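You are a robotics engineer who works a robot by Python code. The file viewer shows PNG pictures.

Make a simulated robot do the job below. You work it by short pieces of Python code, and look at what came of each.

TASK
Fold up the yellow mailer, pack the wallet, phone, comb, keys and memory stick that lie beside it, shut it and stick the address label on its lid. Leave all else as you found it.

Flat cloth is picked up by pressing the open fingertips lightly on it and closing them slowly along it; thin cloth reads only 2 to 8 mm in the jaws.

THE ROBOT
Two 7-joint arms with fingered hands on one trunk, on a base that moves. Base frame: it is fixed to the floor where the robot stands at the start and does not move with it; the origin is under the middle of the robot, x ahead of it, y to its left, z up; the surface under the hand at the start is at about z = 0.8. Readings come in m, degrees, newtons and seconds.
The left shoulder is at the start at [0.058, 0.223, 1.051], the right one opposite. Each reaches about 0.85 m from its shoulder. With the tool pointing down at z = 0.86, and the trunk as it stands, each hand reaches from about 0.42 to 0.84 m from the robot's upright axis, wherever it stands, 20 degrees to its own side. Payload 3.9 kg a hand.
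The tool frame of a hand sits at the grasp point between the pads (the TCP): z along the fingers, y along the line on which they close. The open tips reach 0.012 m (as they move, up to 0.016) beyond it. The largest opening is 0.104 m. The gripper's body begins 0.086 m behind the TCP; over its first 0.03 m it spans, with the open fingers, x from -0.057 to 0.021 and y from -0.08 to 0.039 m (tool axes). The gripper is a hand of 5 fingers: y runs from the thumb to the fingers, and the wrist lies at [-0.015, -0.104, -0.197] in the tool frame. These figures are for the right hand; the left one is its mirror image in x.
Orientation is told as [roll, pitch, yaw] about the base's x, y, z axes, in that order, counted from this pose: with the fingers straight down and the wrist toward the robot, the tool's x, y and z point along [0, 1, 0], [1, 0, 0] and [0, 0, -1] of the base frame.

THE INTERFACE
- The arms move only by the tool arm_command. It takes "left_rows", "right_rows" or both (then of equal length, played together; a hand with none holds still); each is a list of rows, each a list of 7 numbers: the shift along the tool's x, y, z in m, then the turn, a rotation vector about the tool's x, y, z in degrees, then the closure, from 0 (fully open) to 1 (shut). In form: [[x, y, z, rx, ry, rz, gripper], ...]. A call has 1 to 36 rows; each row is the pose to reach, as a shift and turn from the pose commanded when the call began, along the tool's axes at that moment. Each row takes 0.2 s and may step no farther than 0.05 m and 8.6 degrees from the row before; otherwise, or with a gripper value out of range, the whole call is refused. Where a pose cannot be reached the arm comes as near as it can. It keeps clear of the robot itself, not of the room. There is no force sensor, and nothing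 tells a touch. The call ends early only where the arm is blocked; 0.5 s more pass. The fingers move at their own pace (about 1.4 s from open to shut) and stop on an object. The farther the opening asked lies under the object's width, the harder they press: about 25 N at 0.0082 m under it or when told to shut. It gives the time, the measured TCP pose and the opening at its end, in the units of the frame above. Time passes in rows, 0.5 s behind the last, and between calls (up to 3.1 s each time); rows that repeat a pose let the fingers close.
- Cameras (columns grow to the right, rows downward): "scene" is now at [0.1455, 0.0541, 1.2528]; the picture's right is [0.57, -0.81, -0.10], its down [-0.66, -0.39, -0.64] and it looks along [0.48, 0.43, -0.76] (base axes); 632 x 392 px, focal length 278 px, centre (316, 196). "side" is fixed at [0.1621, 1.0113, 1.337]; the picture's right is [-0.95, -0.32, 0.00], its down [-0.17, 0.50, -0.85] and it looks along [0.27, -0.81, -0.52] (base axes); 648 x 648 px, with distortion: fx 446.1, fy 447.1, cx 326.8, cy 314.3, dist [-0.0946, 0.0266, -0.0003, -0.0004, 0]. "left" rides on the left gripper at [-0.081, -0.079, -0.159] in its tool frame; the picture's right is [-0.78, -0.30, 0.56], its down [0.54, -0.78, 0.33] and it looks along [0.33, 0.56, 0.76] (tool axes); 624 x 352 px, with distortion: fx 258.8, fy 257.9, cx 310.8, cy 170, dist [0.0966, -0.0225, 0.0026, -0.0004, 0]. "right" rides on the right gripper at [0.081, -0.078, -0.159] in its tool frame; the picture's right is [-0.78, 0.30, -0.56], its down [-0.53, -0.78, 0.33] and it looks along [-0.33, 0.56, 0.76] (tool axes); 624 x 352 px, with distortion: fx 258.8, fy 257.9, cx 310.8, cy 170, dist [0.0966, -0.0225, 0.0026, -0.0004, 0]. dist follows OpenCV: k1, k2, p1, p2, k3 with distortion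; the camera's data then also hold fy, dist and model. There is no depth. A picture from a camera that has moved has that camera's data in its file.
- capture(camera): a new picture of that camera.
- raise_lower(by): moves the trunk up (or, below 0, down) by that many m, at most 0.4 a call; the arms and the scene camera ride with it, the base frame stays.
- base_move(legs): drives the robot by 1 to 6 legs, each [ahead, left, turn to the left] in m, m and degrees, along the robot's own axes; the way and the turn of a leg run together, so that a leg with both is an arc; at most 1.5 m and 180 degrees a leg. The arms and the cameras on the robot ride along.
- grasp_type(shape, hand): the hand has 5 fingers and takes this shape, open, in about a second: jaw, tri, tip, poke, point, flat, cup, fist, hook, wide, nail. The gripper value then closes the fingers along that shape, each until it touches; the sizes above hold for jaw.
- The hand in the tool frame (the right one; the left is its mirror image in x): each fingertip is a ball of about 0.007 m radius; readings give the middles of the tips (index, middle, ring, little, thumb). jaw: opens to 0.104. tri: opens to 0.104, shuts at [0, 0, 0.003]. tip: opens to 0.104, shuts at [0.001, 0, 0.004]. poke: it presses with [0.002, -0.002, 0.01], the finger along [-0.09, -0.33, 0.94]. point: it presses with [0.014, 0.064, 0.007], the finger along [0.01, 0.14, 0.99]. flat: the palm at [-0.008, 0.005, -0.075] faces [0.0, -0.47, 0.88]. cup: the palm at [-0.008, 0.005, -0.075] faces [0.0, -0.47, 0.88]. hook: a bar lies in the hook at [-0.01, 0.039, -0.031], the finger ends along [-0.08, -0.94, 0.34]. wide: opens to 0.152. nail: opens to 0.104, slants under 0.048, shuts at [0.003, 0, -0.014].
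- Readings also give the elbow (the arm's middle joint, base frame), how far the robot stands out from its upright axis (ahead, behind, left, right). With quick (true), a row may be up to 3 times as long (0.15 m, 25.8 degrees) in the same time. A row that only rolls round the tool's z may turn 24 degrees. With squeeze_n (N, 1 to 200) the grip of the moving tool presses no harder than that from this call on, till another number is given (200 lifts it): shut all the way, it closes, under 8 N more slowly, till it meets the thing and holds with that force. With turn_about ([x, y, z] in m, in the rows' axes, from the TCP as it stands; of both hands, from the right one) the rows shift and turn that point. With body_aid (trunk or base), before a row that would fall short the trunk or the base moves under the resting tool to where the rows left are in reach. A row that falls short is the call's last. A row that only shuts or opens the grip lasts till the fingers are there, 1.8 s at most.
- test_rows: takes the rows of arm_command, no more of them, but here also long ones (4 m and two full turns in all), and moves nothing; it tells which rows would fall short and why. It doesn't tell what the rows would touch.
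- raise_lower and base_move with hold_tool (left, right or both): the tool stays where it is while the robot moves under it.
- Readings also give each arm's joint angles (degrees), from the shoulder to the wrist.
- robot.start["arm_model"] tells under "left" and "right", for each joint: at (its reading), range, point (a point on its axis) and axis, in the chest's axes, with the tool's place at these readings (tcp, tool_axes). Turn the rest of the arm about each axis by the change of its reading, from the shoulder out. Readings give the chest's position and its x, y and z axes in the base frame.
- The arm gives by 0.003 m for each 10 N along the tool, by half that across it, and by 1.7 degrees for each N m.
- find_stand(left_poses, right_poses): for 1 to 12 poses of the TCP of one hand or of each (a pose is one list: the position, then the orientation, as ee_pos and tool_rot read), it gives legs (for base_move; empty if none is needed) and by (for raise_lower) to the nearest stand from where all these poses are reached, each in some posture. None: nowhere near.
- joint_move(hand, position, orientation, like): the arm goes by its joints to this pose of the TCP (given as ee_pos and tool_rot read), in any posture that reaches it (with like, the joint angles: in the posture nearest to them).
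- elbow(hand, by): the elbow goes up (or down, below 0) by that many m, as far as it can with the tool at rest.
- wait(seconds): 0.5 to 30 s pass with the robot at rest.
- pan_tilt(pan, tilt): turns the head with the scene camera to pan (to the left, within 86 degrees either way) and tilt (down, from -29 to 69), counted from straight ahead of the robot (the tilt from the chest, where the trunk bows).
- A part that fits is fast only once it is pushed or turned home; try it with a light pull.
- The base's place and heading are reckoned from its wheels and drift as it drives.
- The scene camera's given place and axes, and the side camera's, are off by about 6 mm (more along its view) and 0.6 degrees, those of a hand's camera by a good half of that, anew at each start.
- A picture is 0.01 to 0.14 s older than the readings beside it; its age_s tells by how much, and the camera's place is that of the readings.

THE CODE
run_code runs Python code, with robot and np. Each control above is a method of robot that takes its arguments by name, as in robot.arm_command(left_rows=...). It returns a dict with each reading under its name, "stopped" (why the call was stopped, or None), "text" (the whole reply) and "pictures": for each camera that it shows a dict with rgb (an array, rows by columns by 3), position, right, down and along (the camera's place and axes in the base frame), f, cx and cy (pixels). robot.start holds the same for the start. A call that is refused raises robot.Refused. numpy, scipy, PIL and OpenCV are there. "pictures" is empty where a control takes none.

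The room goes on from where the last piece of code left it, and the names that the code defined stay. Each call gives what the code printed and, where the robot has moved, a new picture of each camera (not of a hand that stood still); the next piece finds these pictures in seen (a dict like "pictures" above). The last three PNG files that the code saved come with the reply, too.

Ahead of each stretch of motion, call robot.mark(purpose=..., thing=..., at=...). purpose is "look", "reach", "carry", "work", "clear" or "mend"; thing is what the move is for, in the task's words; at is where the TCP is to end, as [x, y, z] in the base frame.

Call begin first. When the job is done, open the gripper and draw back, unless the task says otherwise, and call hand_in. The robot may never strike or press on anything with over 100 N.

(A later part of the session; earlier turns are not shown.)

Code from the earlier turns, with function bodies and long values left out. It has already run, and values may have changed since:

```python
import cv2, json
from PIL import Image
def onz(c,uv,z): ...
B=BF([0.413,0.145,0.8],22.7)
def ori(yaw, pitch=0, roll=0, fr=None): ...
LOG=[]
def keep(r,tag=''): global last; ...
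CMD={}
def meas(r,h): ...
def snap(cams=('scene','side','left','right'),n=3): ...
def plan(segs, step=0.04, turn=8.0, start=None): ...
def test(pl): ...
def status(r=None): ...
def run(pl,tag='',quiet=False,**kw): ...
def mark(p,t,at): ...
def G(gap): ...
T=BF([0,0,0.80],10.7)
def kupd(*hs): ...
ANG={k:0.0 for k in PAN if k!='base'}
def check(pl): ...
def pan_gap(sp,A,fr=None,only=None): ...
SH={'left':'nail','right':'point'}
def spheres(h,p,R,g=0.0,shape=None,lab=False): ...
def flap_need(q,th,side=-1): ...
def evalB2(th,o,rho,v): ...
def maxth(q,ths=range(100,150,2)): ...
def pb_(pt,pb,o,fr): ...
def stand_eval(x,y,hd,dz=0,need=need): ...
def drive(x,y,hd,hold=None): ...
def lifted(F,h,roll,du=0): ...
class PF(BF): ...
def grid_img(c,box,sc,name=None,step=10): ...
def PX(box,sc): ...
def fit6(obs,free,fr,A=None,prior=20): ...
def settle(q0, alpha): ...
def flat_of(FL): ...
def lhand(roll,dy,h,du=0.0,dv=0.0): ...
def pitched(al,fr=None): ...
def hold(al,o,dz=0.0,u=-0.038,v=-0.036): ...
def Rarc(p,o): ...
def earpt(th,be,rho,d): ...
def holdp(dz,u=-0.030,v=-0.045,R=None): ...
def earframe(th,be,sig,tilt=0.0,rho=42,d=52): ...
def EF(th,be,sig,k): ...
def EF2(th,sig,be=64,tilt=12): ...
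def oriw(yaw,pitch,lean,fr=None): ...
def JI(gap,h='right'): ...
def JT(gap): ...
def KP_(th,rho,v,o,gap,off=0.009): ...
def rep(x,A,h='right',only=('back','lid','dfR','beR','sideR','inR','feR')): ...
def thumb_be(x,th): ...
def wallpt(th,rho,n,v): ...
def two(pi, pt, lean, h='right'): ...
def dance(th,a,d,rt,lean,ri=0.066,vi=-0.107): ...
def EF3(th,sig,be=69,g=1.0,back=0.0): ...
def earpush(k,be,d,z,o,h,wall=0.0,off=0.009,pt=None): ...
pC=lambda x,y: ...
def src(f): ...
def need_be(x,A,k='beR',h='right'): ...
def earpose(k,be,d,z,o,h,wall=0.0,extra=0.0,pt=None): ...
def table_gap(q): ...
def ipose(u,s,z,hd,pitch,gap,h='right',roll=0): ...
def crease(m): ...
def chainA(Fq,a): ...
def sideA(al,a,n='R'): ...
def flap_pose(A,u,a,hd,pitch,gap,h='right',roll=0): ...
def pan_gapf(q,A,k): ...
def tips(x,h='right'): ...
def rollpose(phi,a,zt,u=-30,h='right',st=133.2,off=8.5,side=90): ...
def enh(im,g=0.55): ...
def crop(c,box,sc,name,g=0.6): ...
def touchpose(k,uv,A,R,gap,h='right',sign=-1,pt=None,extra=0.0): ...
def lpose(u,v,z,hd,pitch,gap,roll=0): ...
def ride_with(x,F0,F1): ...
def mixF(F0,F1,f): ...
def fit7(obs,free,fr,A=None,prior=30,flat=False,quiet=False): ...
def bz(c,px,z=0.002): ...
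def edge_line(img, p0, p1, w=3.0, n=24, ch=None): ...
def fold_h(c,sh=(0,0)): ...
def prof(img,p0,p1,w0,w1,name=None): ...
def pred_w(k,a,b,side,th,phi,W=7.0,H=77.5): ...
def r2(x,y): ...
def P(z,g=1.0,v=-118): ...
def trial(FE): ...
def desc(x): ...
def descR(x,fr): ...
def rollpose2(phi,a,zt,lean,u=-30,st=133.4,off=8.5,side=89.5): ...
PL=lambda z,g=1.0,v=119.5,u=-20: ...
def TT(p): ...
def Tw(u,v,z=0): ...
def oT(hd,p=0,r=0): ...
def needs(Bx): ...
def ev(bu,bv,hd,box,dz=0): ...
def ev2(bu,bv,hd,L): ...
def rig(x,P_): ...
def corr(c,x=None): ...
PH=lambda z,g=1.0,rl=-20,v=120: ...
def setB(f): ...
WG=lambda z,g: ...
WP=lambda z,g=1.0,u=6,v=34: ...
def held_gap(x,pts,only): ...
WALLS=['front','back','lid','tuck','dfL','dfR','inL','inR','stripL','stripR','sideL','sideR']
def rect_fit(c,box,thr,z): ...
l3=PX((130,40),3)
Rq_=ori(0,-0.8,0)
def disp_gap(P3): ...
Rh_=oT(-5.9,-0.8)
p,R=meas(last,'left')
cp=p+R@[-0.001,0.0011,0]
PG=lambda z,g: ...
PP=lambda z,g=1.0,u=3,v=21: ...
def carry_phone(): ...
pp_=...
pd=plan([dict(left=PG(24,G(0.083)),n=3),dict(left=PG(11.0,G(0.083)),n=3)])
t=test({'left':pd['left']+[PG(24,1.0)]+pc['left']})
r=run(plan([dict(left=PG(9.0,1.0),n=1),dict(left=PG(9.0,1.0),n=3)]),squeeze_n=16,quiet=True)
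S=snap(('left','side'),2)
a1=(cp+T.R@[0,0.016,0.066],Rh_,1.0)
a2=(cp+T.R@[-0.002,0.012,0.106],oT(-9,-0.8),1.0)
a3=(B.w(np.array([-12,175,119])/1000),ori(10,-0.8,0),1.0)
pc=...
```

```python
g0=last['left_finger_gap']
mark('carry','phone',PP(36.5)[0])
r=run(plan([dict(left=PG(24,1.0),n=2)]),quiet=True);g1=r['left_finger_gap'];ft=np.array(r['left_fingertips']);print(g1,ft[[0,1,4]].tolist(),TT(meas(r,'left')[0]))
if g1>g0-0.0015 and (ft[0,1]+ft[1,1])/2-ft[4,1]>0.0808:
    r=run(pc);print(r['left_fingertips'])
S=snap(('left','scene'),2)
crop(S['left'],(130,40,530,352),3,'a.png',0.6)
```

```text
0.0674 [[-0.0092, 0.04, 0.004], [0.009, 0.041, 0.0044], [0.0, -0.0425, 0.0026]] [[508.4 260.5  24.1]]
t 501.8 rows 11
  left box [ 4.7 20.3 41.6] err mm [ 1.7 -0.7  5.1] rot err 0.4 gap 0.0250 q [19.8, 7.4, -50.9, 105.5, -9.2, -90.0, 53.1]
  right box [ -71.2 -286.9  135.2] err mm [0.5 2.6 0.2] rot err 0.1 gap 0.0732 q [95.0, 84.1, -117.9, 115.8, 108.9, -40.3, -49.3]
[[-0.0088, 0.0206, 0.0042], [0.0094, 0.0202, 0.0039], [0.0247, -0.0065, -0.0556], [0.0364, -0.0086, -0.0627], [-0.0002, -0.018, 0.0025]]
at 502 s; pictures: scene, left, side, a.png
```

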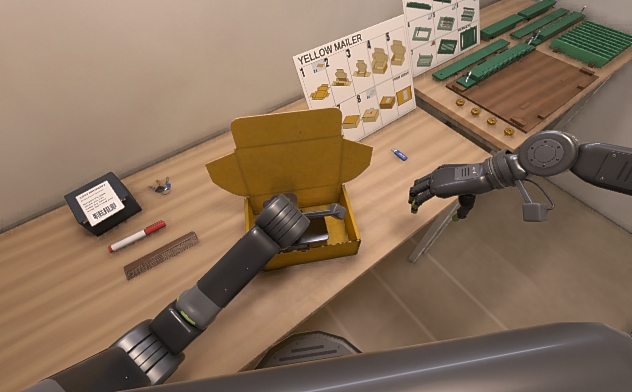

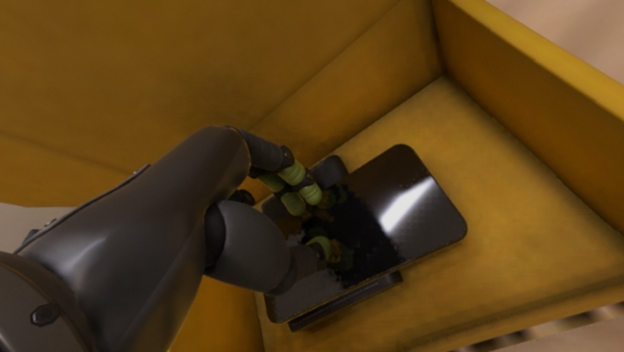

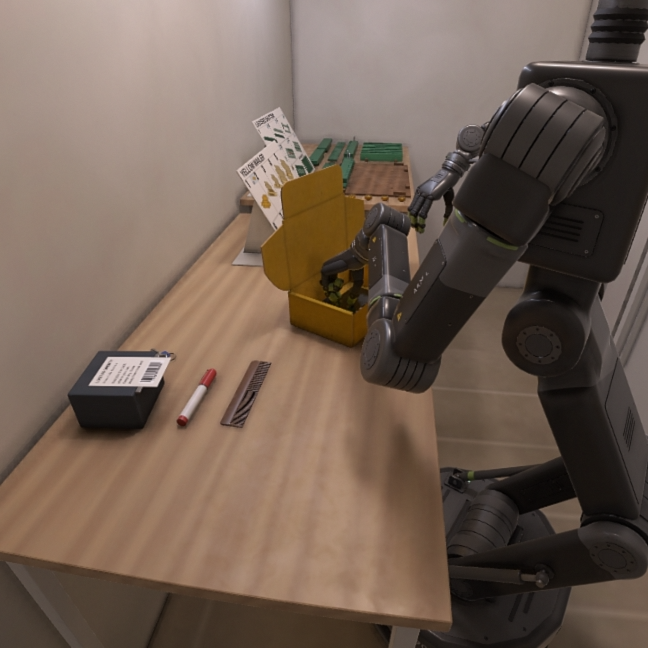

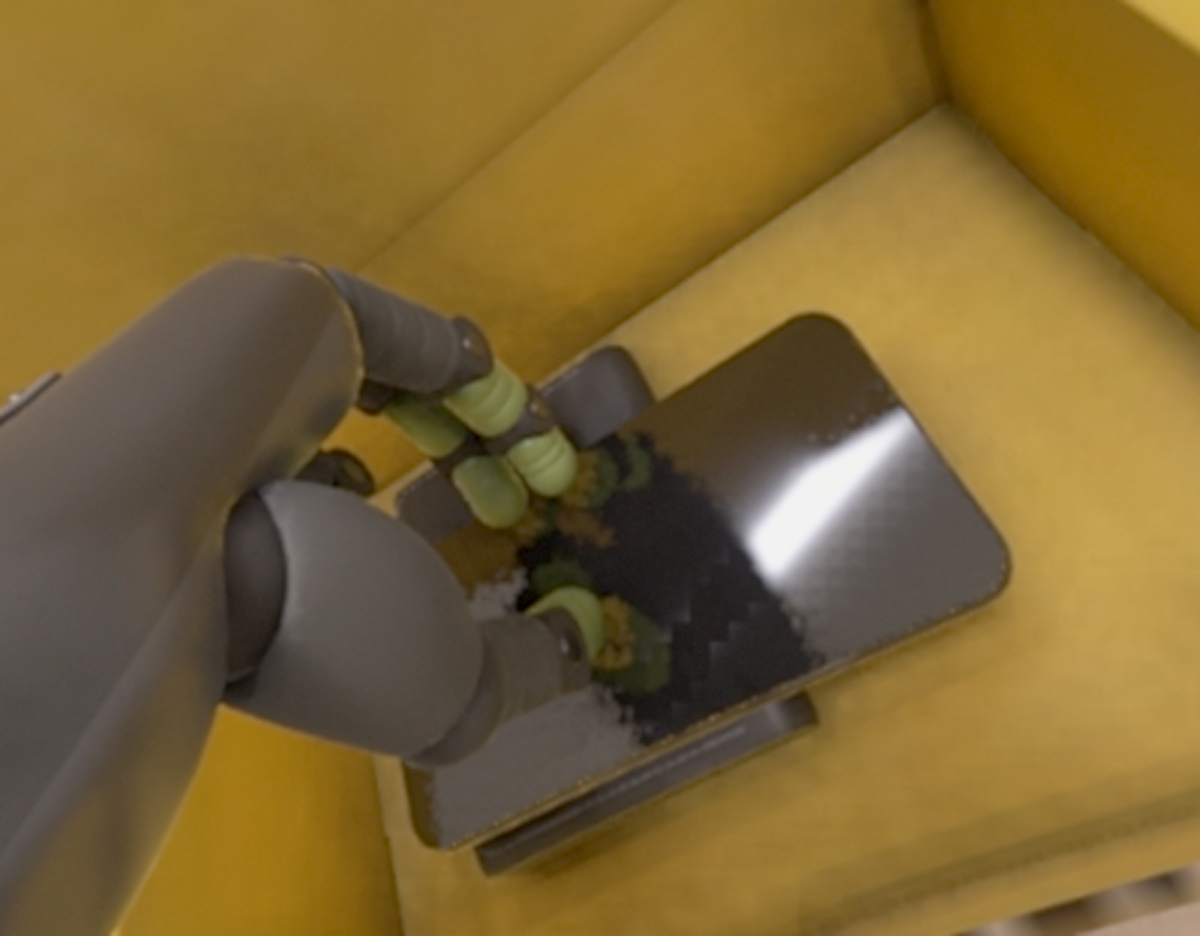

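```python
cl=corr(S['left']);print('phone',np.round(B.b(onz(cl,[l3(830,305),l3(1025,585),l3(425,865)],T.c[2]+0.030))*1000))
cc=Tw(586,369.5);Rc_=oT(-2.5,0)
CG=lambda z,g:(cc+[0,0,z/1000]-Rc_@[-0.001,0,0],Rc_,g)
g_now=G(0.025)
pl=plan([dict(left=PP(70,g_now),n=1),dict(left=PP(110,G(0.04),u=-6,v=35),n=1),dict(left=(B.w(np.array([-12,150,116])/1000),ori(10,0,0),0.3)),dict(left=(Tw(545,310,85),oT(-5),0.1)),dict(left=CG(42,0.0))])
print([min(v[0] for v in pan_gap(spheres('left',*x),ANG,only=WALLS).values()) for x in pl['left']])
t=test({'left':pl['left']+[CG(-8,0.0)]})
if 'short' not in t['text']:
    mark('clear','phone',pl['left'][1][0]);run({'left':pl['left'][:2]},quiet=True) if False else None
    mark('reach','comb',CG(-5,0)[0]);r=run(pl)
    r=keep(robot.grasp_type(shape='nail',hand='left'));CMD['left'][2]=0.0;SH['left']='nail';print(r['left_fingertips'],r['left_finger_gap'],r['stopped'])
    S=snap(('left','scene'),4)
    crop(S['left'],(130,40,530,352),3,'a.png',0.6)
    crop(S['scene'],(235,180,375,280),8,'b.png',0.6)
```

```text
phone [[ 28. -65.  30.]
 [-41. -64.  30.]
 [-42.  83.  30.]]
[37, 41, 45, 27, 22, 30, 39, 48, 72, 99, 120, 118, 117]
TEST 14 every row is in reach
left fingertips at the last pose, as now bent (base frame): [[0.526, 0.47, 0.787], [0.524, 0.488, 0.787], [0.495, 0.499, 0.847], [0.492, 0.51, 0.853], [0.488, 0.473, 0.788]]
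t 505.5 rows 13
  left box [  5.8 343.3  42.6] err mm [ 0.5 -1.1  0.6] rot err 0.2 gap 0.0981 q [-1.8, 38.2, -13.8, 119.0, 7.7, -80.7, 53.9]
  right box [ -71.5 -286.3  135.5] err mm [0.3 3.3 0.5] rot err 0.2 gap 0.0732 q [94.9, 84.2, -117.9, 115.7, 109.2, -40.4, -49.6]
[[-0.0011, 0.0543, 0.0044], [0.0091, -0.0053, -0.0414], [0.0247, -0.0065, -0.0556], [0.0364, -0.0086, -0.0627], [0.0, -0.0602, 0.0014]] 0.0949 None
at 511 s; pictures: scene, left, side, a.png, b.png
```

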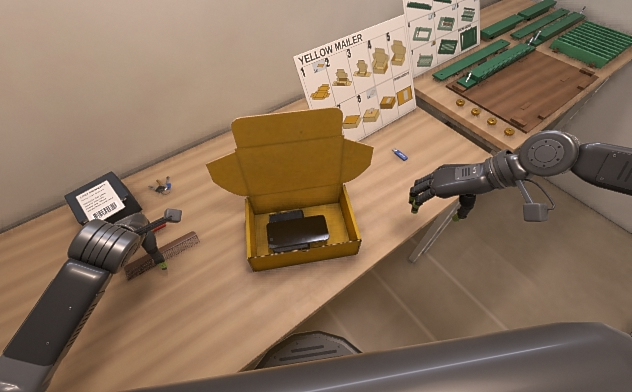

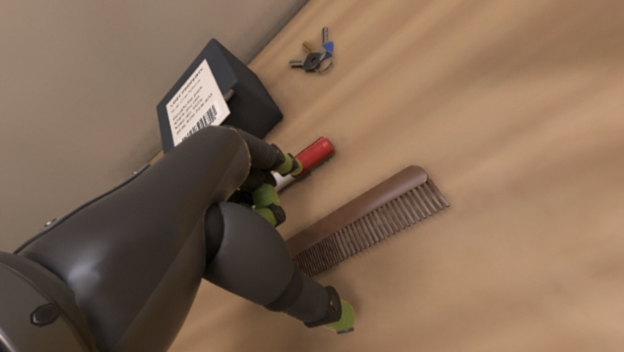

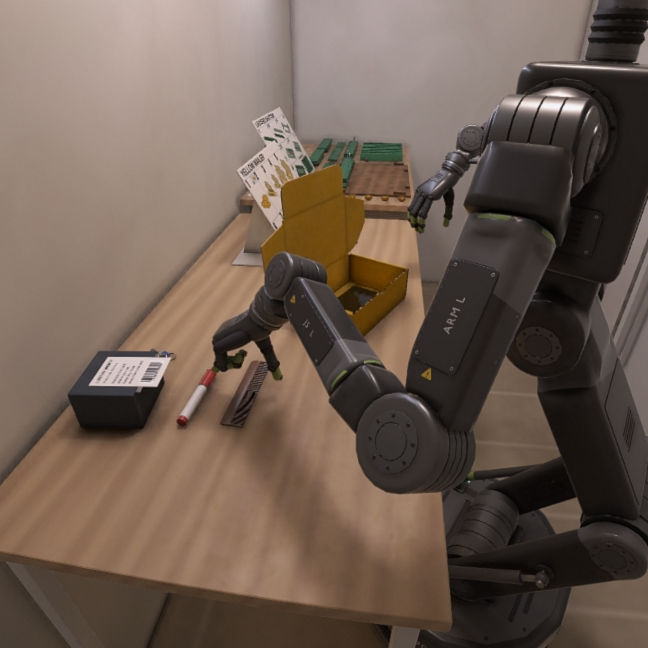

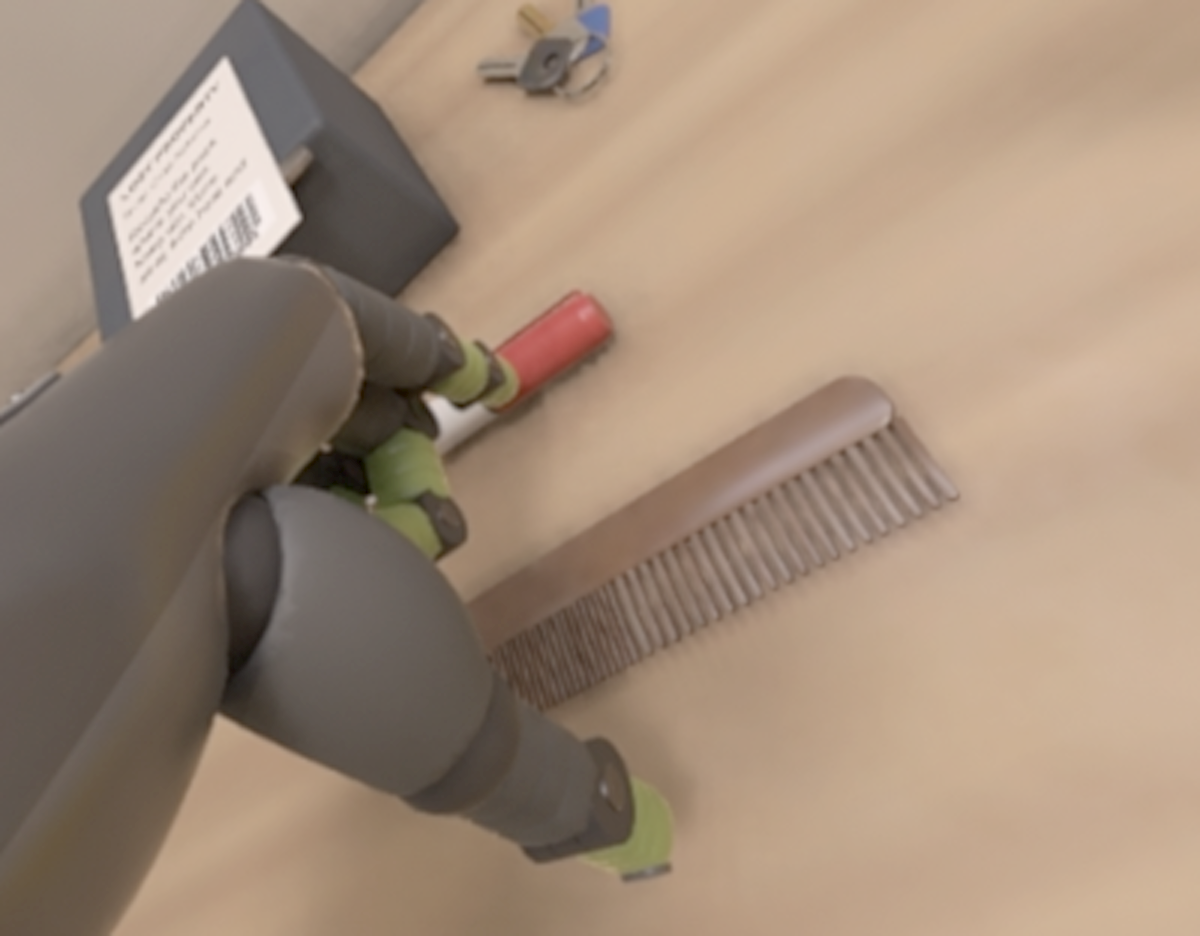

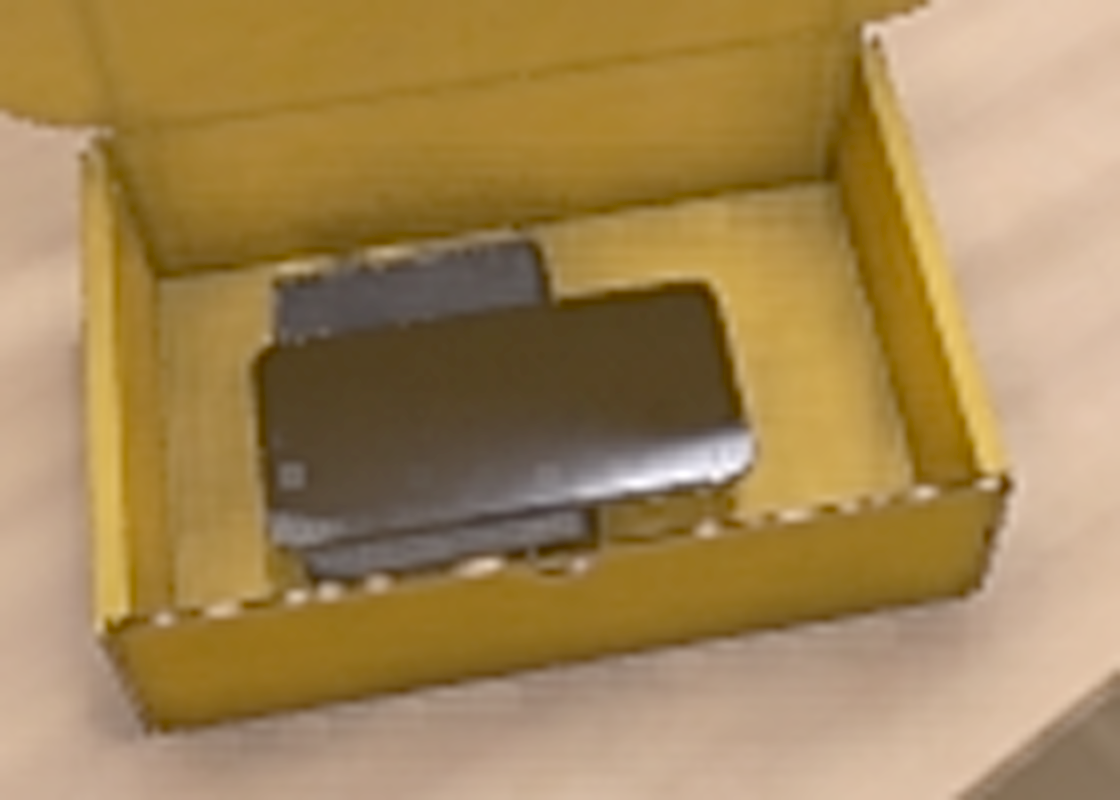

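```python
p,R=meas(last,'left');c=corr(S['left']);S_k2=S['left']
for k,pts,z in (('spine',[(470,602),(650,491),(830,382)],3),('teeth',[(542,710),(750,604),(958,497)],1),('mid',[(640,660),(610,582)],2),('end',[(958,497),(893,410)],2)):
    w=onz(c,[l3(*q) for q in pts],T.c[2]+z/1000);print('  ',k,np.round((w-p)@R*1000,1)[:,:2].tolist(),TT(w)[:,:2].tolist())
for tag,r_ in LOG:
    for h in ('left','right'):
        if r_.get(h+'_shape')=='nail': print(h,r_[h+'_finger_gap'],np.round(np.array(r_[h+'_fingertips'])[[0,4]]*1000,1).tolist(),round(r_[h+'_ee_pos'][2]*1000-800.5,1),r_[h+'_tool_rot'][:2])
crop(S['left'],(275,15,355,85),13,'a.png',0.7)
```

```text
spine [[51.6, 18.3], [-17.7, 19.0], [-74.9, 19.6]] [[606.2, 419.9], [603.9, 350.6], [602.1, 293.5]]
   teeth [[38.7, -20.0], [-29.0, -20.6], [-83.7, -19.8]] [[567.4, 408.6], [563.9, 341.0], [562.3, 286.3]]
   mid [[4.5, -20.7], [4.6, 1.8]] [[565.2, 374.6], [587.7, 373.7]]
   end [[-83.7, -20.1], [-83.4, 5.1]] [[562.0, 286.4], [587.2, 285.6]]
left 0.1017 [[1.0, 55.9, 3.1], [-0.1, -59.6, 1.6]] 246.7 [-0.1, 0.0]
left 0.0411 [[-2.2, 28.5, -13.8], [-1.2, -27.4, -15.3]] 56.0 [0.1, -19.8]
left 0.0673 [[0.7, 41.0, 1.4], [0.2, -40.6, 0.6]] 31.5 [-0.2, -15.4]
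left 0.0686 [[0.7, 41.0, 1.4], [2.0, -41.7, 0.5]] 31.0 [0.1, -30.4]
left 0.0689 [[0.7, 41.0, 1.4], [2.4, -41.9, 0.4]] 56.0 [0.1, -30.4]
left 0.0674 [[0.7, 41.0, 1.4], [1.0, -42.4, -0.6]] 62.5 [0.2, -42.3]
left 0.0687 [[0.7, 41.0, 1.4], [0.9, -41.1, 0.1]] 65.1 [0.2, -42.3]
left 0.0687 [[0.7, 41.0, 1.4], [0.9, -41.1, 0.1]] 37.3 [0.0, -44.1]
left 0.0672 [[0.7, 41.0, 1.4], [0.8, -40.2, 0.2]] 34.8 [-0.1, -44.2]
left 0.0674 [[0.7, 41.0, 1.4], [3.6, -41.0, -0.2]] 46.7 [-0.1, -44.2]
left 0.0672 [[0.7, 41.0, 1.4], [3.3, -43.4, -0.1]] 38.5 [0.0, -45.4]
left 0.0672 [[0.7, 41.0, 1.4], [3.9, -35.6, -1.6]] 47.4 [0.0, -46.0]
left 0.0672 [[0.7, 41.0, 1.4], [1.7, -41.0, -0.4]] 39.9 [0.0, -44.3]
left 0.067 [[0.7, 41.0, 1.4], [2.6, -39.4, 0.1]] 36.9 [-0.1, -44.2]
left 0.0672 [[0.7, 41.0, 1.4], [1.2, -39.3, -0.3]] 35.3 [0.0, -44.3]
left 0.0673 [[0.7, 41.0, 1.4], [1.5, -42.2, -0.1]] 22.6 [-0.1, -45.3]
left 0.0673 [[0.7, 41.0, 1.4], [1.5, -42.2, -0.1]] 22.7 [0.0, -45.3]
left 0.0673 [[0.7, 41.0, 1.4], [1.5, -42.2, -0.1]] 22.5 [-0.1, -45.3]
left 0.0673 [[0.7, 41.0, 1.4], [1.5, -42.2, -0.1]] 22.5 [-0.1, -45.3]
left 0.0673 [[0.7, 41.0, 1.4], [1.5, -42.2, -0.1]] 22.7 [0.0, -45.3]
left 0.0673 [[0.7, 41.0, 1.4], [1.5, -42.2, -0.1]] 22.7 [-0.1, -45.3]
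left 0.0673 [[0.7, 41.0, 1.4], [1.5, -42.2, -0.1]] 79.2 [-0.1, -25.0]
left 0.0673 [[0.7, 41.0, 1.4], [1.5, -42.2, -0.1]] 78.2 [-0.1, -25.0]
right 0.1001 [[1.5, 59.2, 2.4], [6.3, -53.1, 3.1]] 57.7 [0.0, -0.6]
left 0.0673 [[0.7, 41.0, 1.4], [1.5, -42.2, -0.1]] 24.5 [0.0, 6.1]
right 0.0686 [[-0.2, 40.8, 0.6], [-2.1, -42.3, -0.1]] 26.4 [0.4, 5.8]
left 0.0672 [[0.1, 41.9, 1.6], [1.5, -42.2, -0.1]] 13.0 [0.2, 5.6]
right 0.0685 [[-0.2, 40.8, 0.6], [-3.5, -41.8, 0.1]] 15.0 [-0.2, 5.8]
left 0.0676 [[1.1, 40.8, 0.8], [1.5, -42.2, -0.1]] 14.6 [0.1, 5.9]
right 0.0685 [[-0.6, 40.3, 0.5], [-2.7, -41.9, -0.2]] 13.9 [-0.1, 5.7]
left 0.0668 [[0.0, 40.8, 0.8], [1.5, -42.2, -0.1]] 16.8 [0.2, -45.1]
right 0.0685 [[0.4, 41.5, 1.0], [-2.7, -41.9, -0.2]] 12.2 [-0.5, 0.0]
left 0.0668 [[0.0, 40.8, 0.8], [-0.3, -42.1, 0.8]] 81.8 [0.3, -33.6]
right 0.0676 [[-0.7, 42.1, 1.1], [-3.2, -39.8, -0.3]] 11.8 [-0.6, -0.2]
left 0.0668 [[0.0, 40.8, 0.8], [1.6, -40.9, -0.7]] 77.3 [0.0, -33.8]
right 0.0667 [[0.8, 39.6, 1.6], [-2.7, -37.9, -1.3]] 10.4 [-0.7, -0.7]
left 0.067 [[0.0, 40.8, 0.8], [2.1, -41.9, 0.4]] 79.7 [-0.1, -32.3]
right 0.0654 [[-0.5, 41.2, -0.4], [-2.2, -39.7, -1.9]] 10.7 [-0.5, -0.8]
left 0.0667 [[0.0, 40.8, 0.8], [2.1, -41.9, 0.4]] 77.6 [0.0, -32.2]
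right 0.0915 [[1.1, 58.4, 2.2], [0.0, -59.8, 0.6]] 99.4 [-0.1, -15.1]
left 0.0667 [[0.0, 40.8, 0.8], [2.1, -41.9, 0.4]] 77.6 [0.0, -32.2]
left 0.0667 [[0.0, 40.8, 0.8], [2.1, -41.9, 0.4]] 78.2 [0.3, -32.0]
left 0.0949 [[-1.1, 54.3, 4.4], [0.0, -60.2, 1.4]] 42.5 [-0.1, 0.2]
at 511 s; pictures: a.png
```

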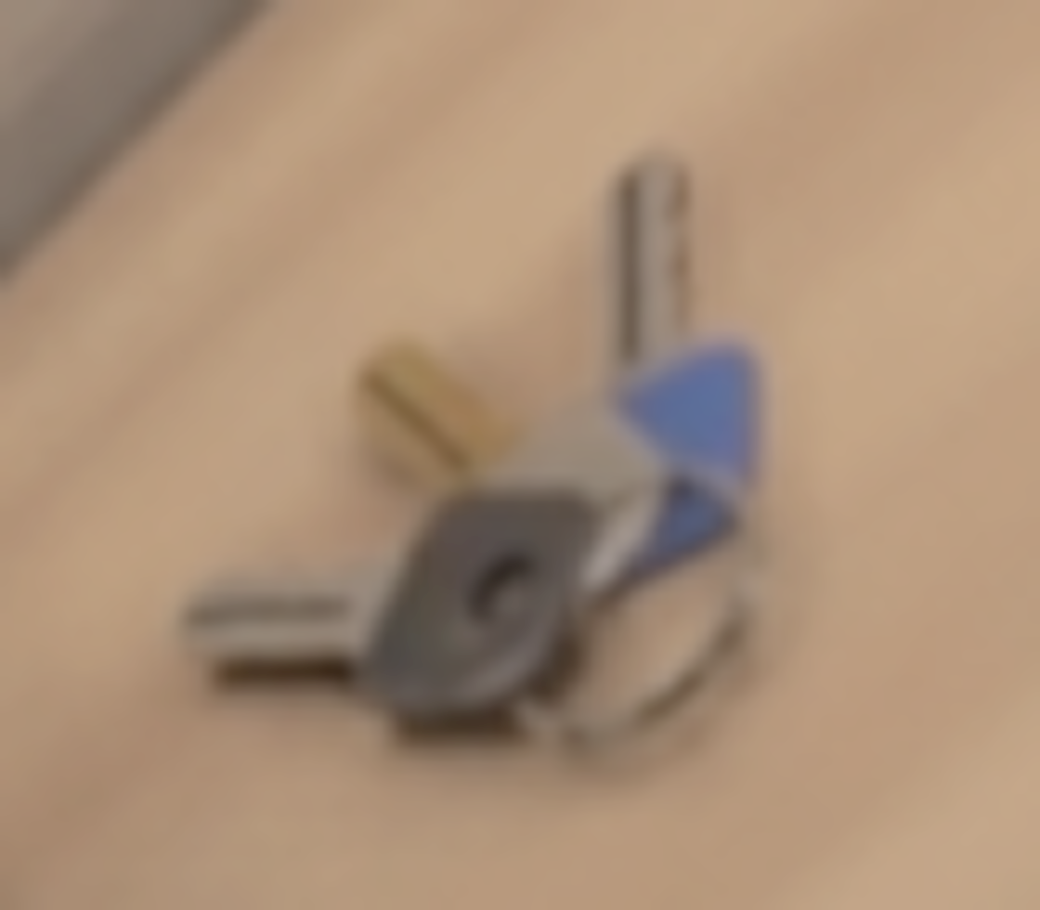

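```python
kupd('left')
cc=p+R@[0.0045,-0.0007,0];cc[2]=T.c[2];Rc_=oT(-2.7,0)
r=run(plan([dict(left=CG(30,G(0.06)),n=2),dict(left=CG(10,G(0.047)),n=3),dict(left=CG(10,G(0.047)),n=1)]));print(r['left_fingertips'],TT(meas(r,'left')[0]))
S=snap(('left','side'),4)
crop(S['left'],(230,110,430,300),6,'a.png',0.6)
crop(S['side'],(190,330,300,440),10,'b.png',0.6)
```

```text
t 514.9 rows 6
  left box [  2.9 346.1   9.6] err mm [ 0.  -1.9 -0.4] rot err 0.3 gap 0.0416 q [-4.0, 37.8, -15.3, 115.0, 5.4, -74.9, 55.4]
  right box [ -71.5 -286.4  135.6] err mm [0.3 3.2 0.6] rot err 0.2 gap 0.0732 q [95.0, 84.3, -117.8, 115.7, 109.1, -40.5, -49.5]
[[-0.0014, 0.0263, -0.0135], [0.0094, -0.0036, -0.0489], [0.0244, -0.0068, -0.0567], [0.0359, -0.0087, -0.0633], [-0.0009, -0.0276, -0.015]] [[584.6 373.    9.6]]
at 515 s; pictures: scene, left, side, a.png, b.png
```

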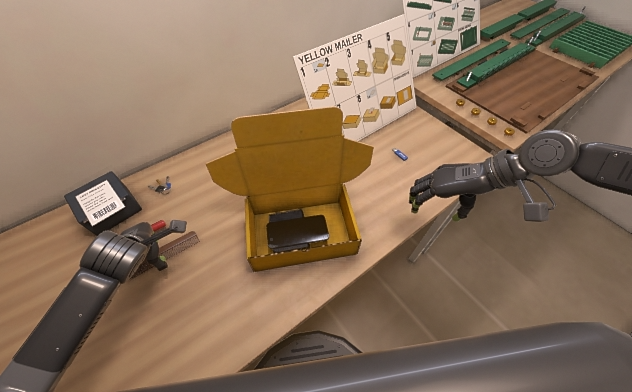

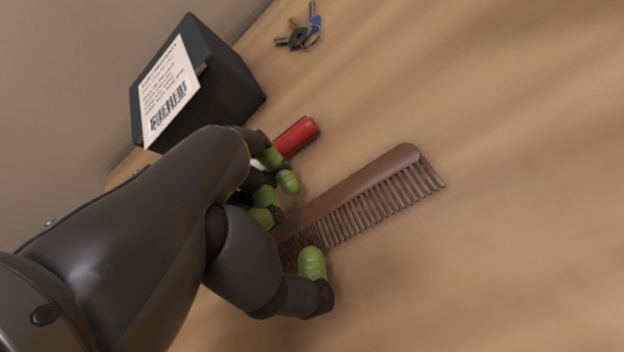

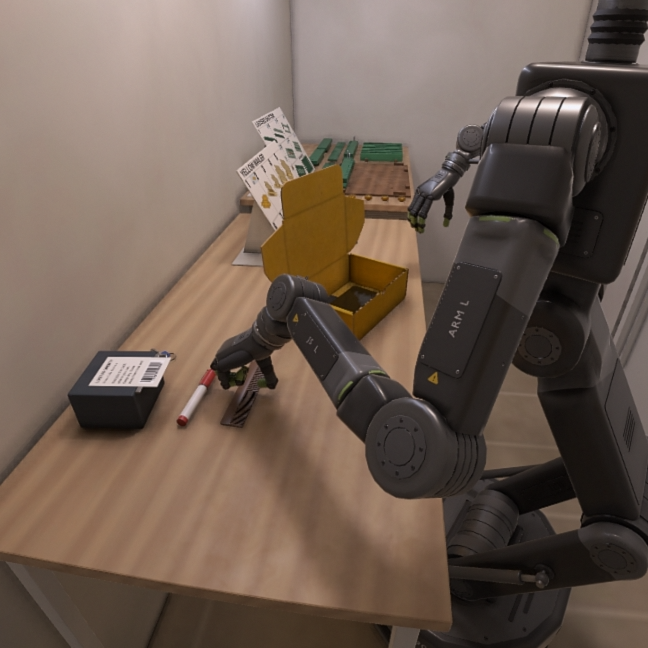

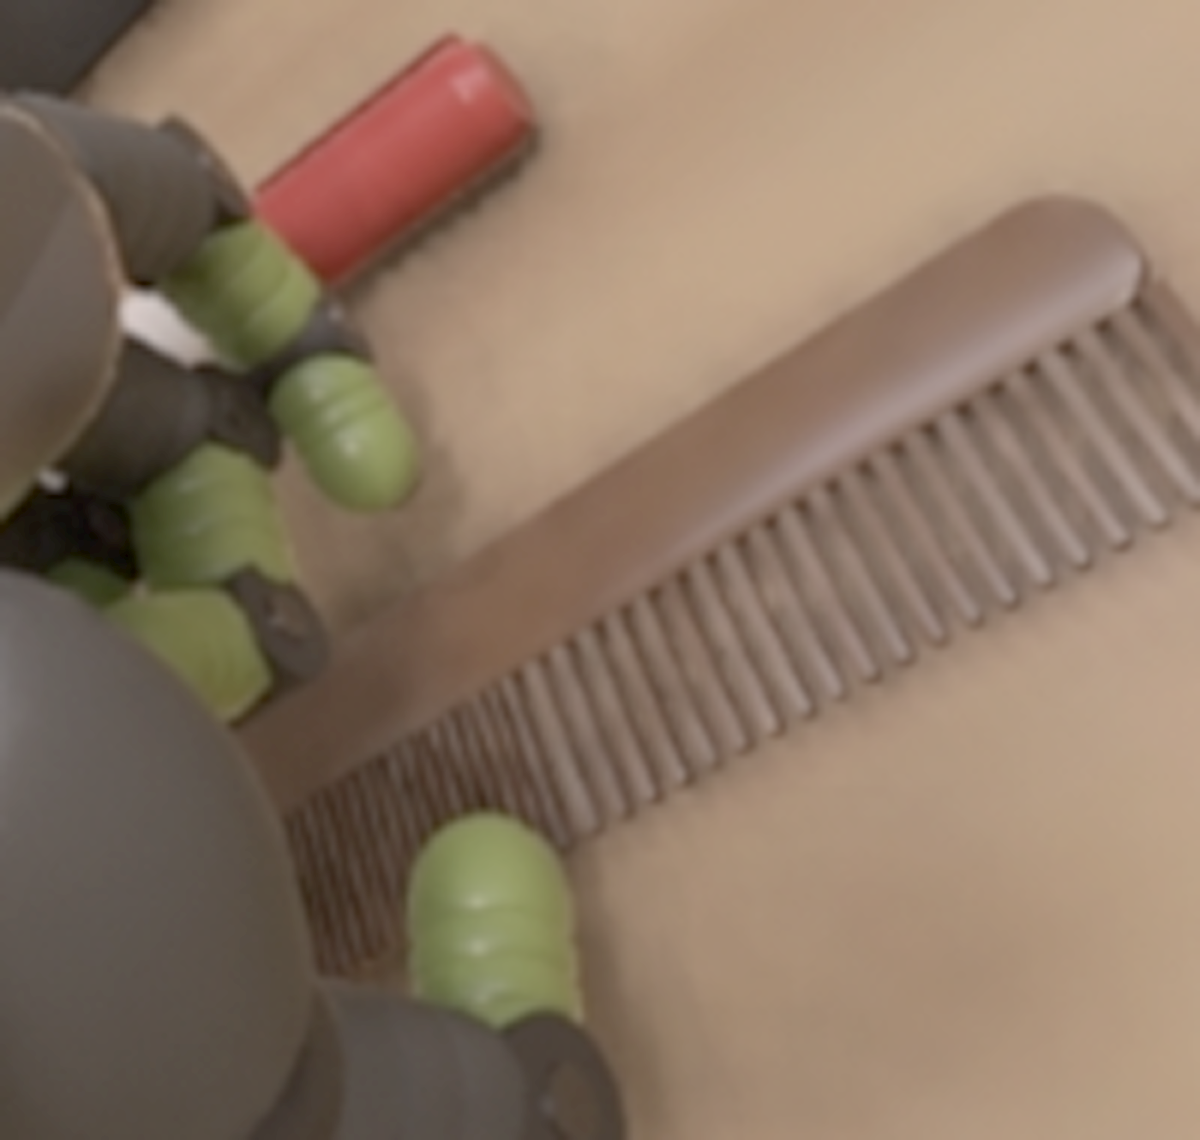

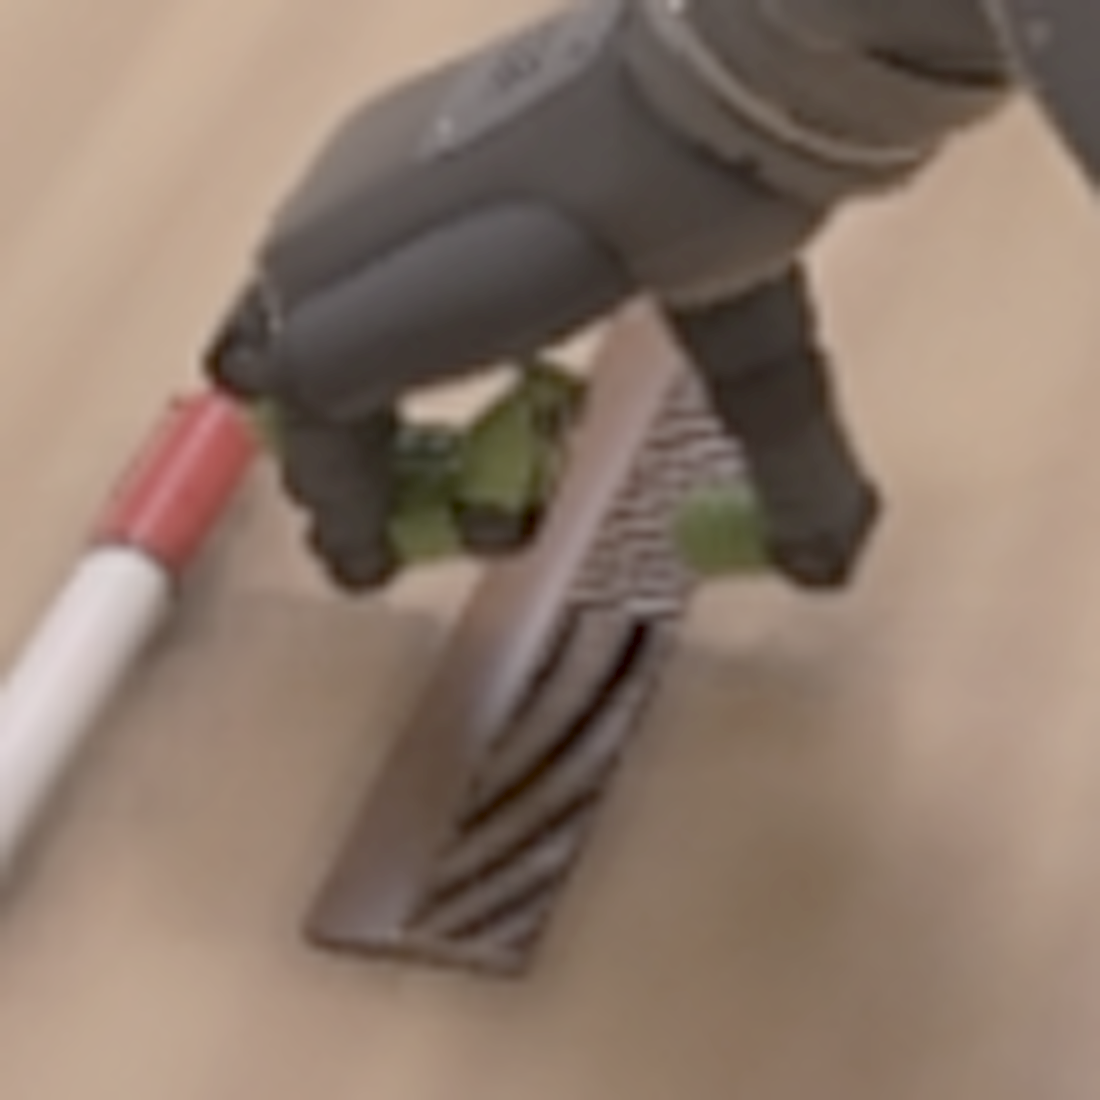

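```python
r=run(plan([dict(left=CG(5,G(0.052)),n=2),dict(left=CG(4,G(0.052)),n=1)]));print(np.array(r['left_fingertips'])[[0,4]].tolist(),TT(meas(r,'left')[0]))
S=snap(('left','side'),4)
crop(S['left'],(230,110,430,300),6,'a.png',0.6)
crop(S['side'],(190,330,300,440),10,'b.png',0.6)
```

```text
t 516.1 rows 3
  left box [  3.4 346.9   3.1] err mm [ 0.5 -1.  -0.9] rot err 0.4 gap 0.0516 q [-4.1, 37.4, -15.6, 113.8, 4.9, -73.8, 55.4]
  right box [ -71.6 -286.3  135.5] err mm [0.2 3.3 0.5] rot err 0.2 gap 0.0732 q [95.0, 84.3, -117.9, 115.7, 109.1, -40.5, -49.5]
[[0.0004, 0.034, -0.0114], [-0.0007, -0.0336, -0.0117]] [[585.4 373.6   3.1]]
at 516 s; pictures: scene, left, side, a.png, b.png
```

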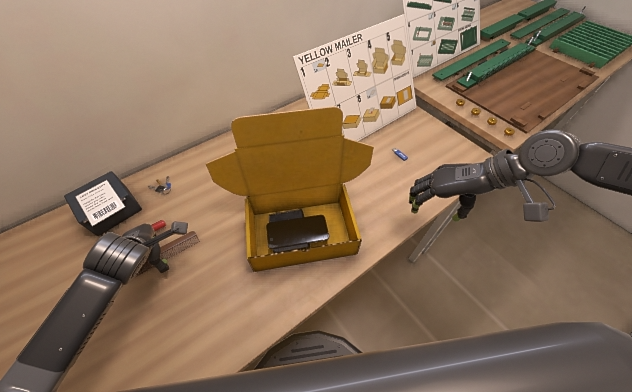

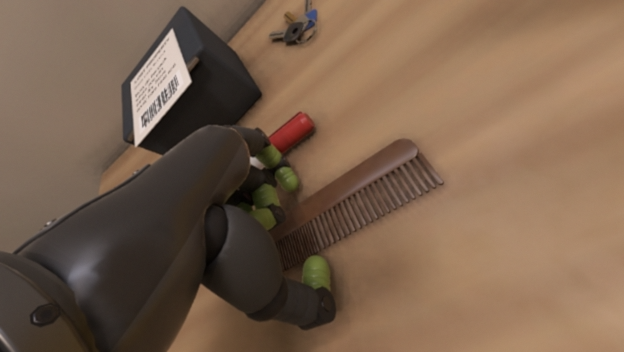

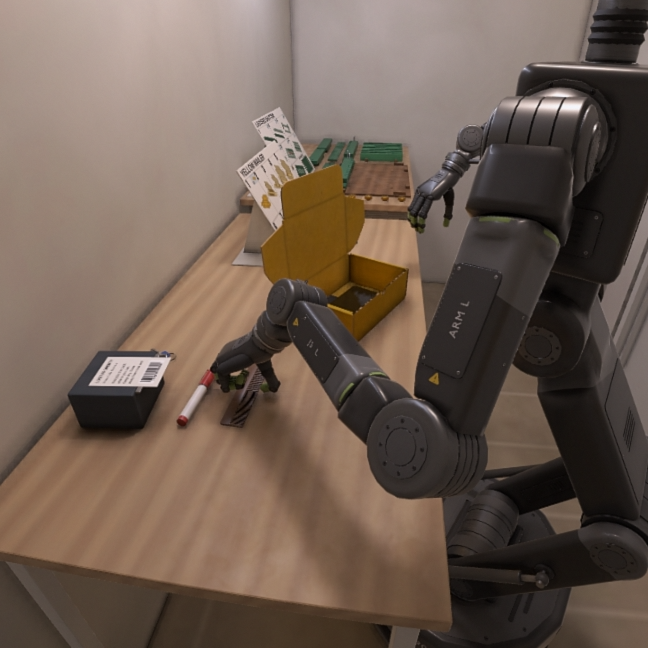

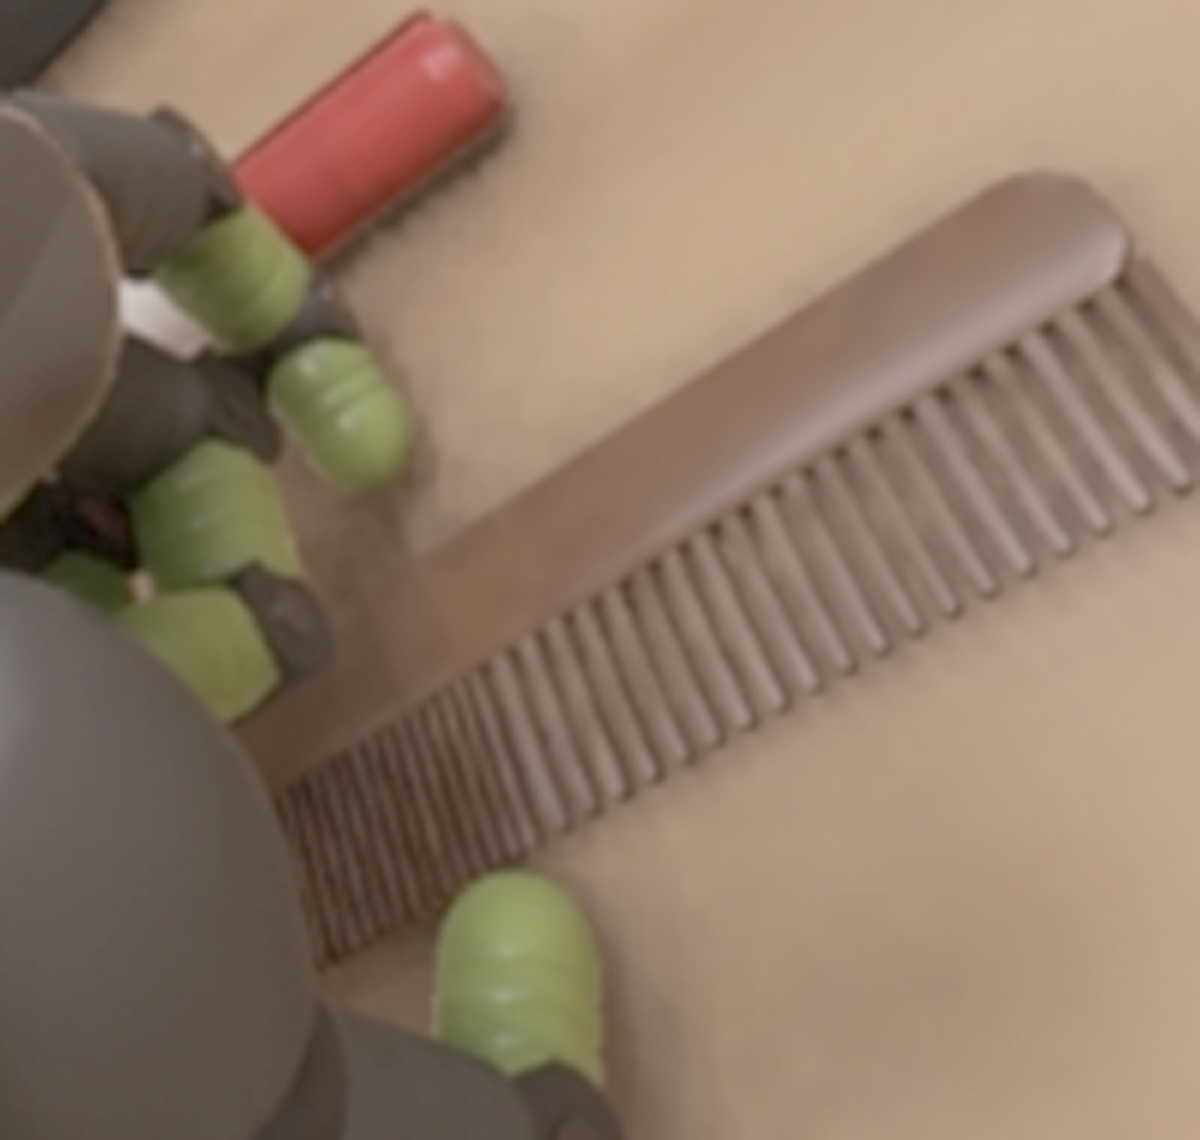

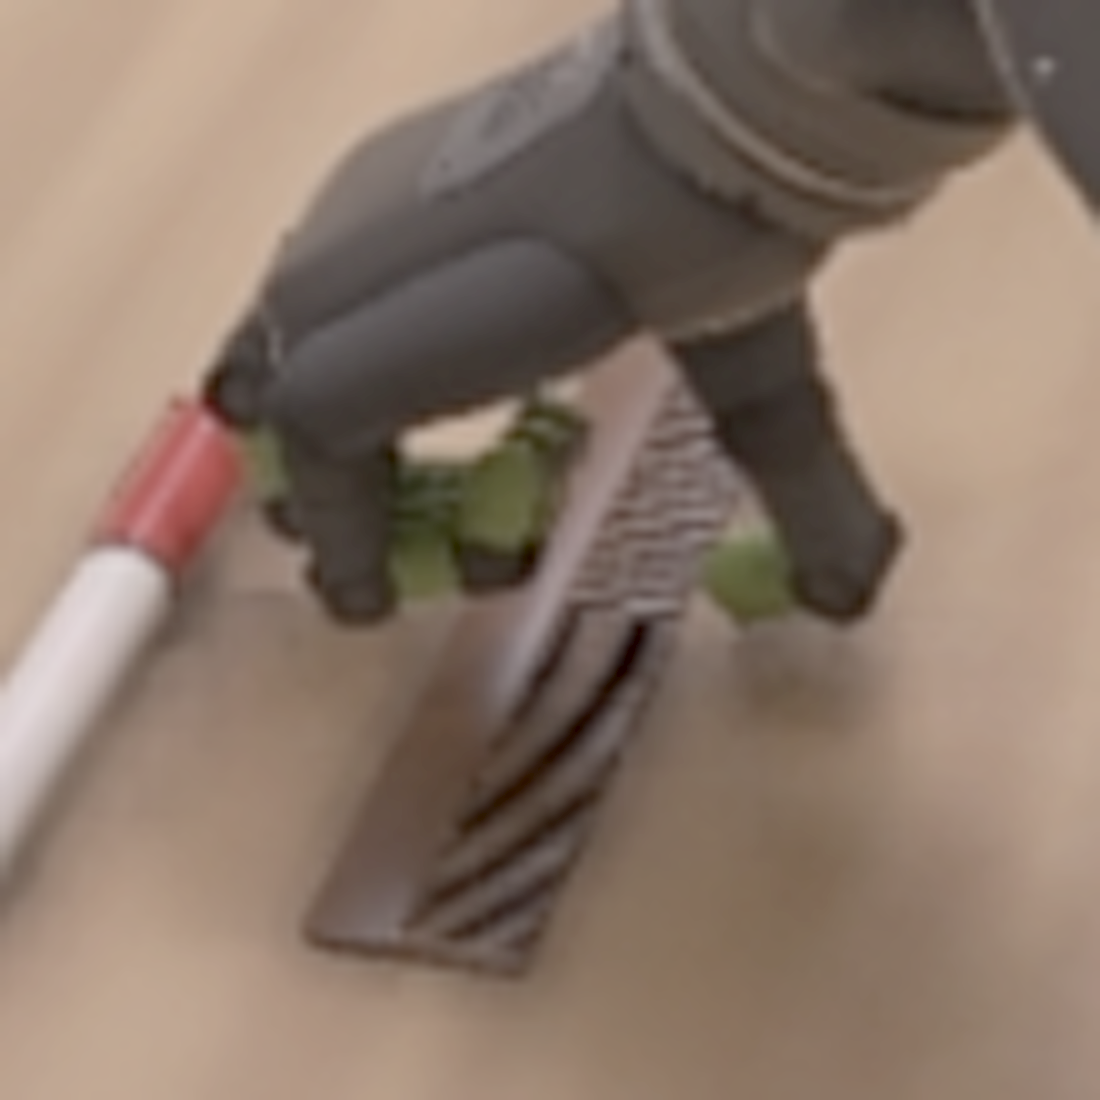

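```python
import inspect
S=snap()
for k in ['left','side','scene']:
    im=cv2.resize(enh(S[k]['rgb'],0.7),None,fx=2,fy=2,interpolation=cv2.INTER_CUBIC);Image.fromarray(im).save(k+'.png')
status();print(TT(cc),TT(CMD['left'][0]))
print({k:v for k,v in last.items() if 'left' in k})
```

```text
left box [  3.4 346.9   3.1] err mm [ 0.5 -1.  -0.9] rot err 0.4 gap 0.0516 q [-4.1, 37.4, -15.6, 113.8, 4.9, -73.8, 55.4]
  right box [ -71.6 -286.3  135.5] err mm [0.2 3.3 0.5] rot err 0.2 gap 0.0732 q [95.0, 84.3, -117.9, 115.7, 109.1, -40.5, -49.5]
[[585.4 373.7   0. ]] [[585.4 374.7   4. ]]
{'left_ee_pos': [0.5054, 0.48, 0.8036], 'left_tool_rot': [-0.2, 0.2, 8.9], 'left_finger_gap': 0.0516, 'left_shape': 'nail', 'left_fingertips': [[0.0004, 0.034, -0.0114], [0.0092, -0.0039, -0.0471], [0.0247, -0.0076, -0.0553], [0.0357, -0.0087, -0.0607], [-0.0007, -0.0336, -0.0117]], 'left_joint angles': [-4.1, 37.4, -15.6, 113.8, 4.9, -73.8, 55.4], 'left_elbow': [0.1747, 0.6778, 0.986], "left joints allow a turn about the tool's z of": [230.0, -100.0], 'trunk travel left (down, up)': [-0.365, 0.027]}
at 516 s; pictures: left.png, side.png, scene.png
```

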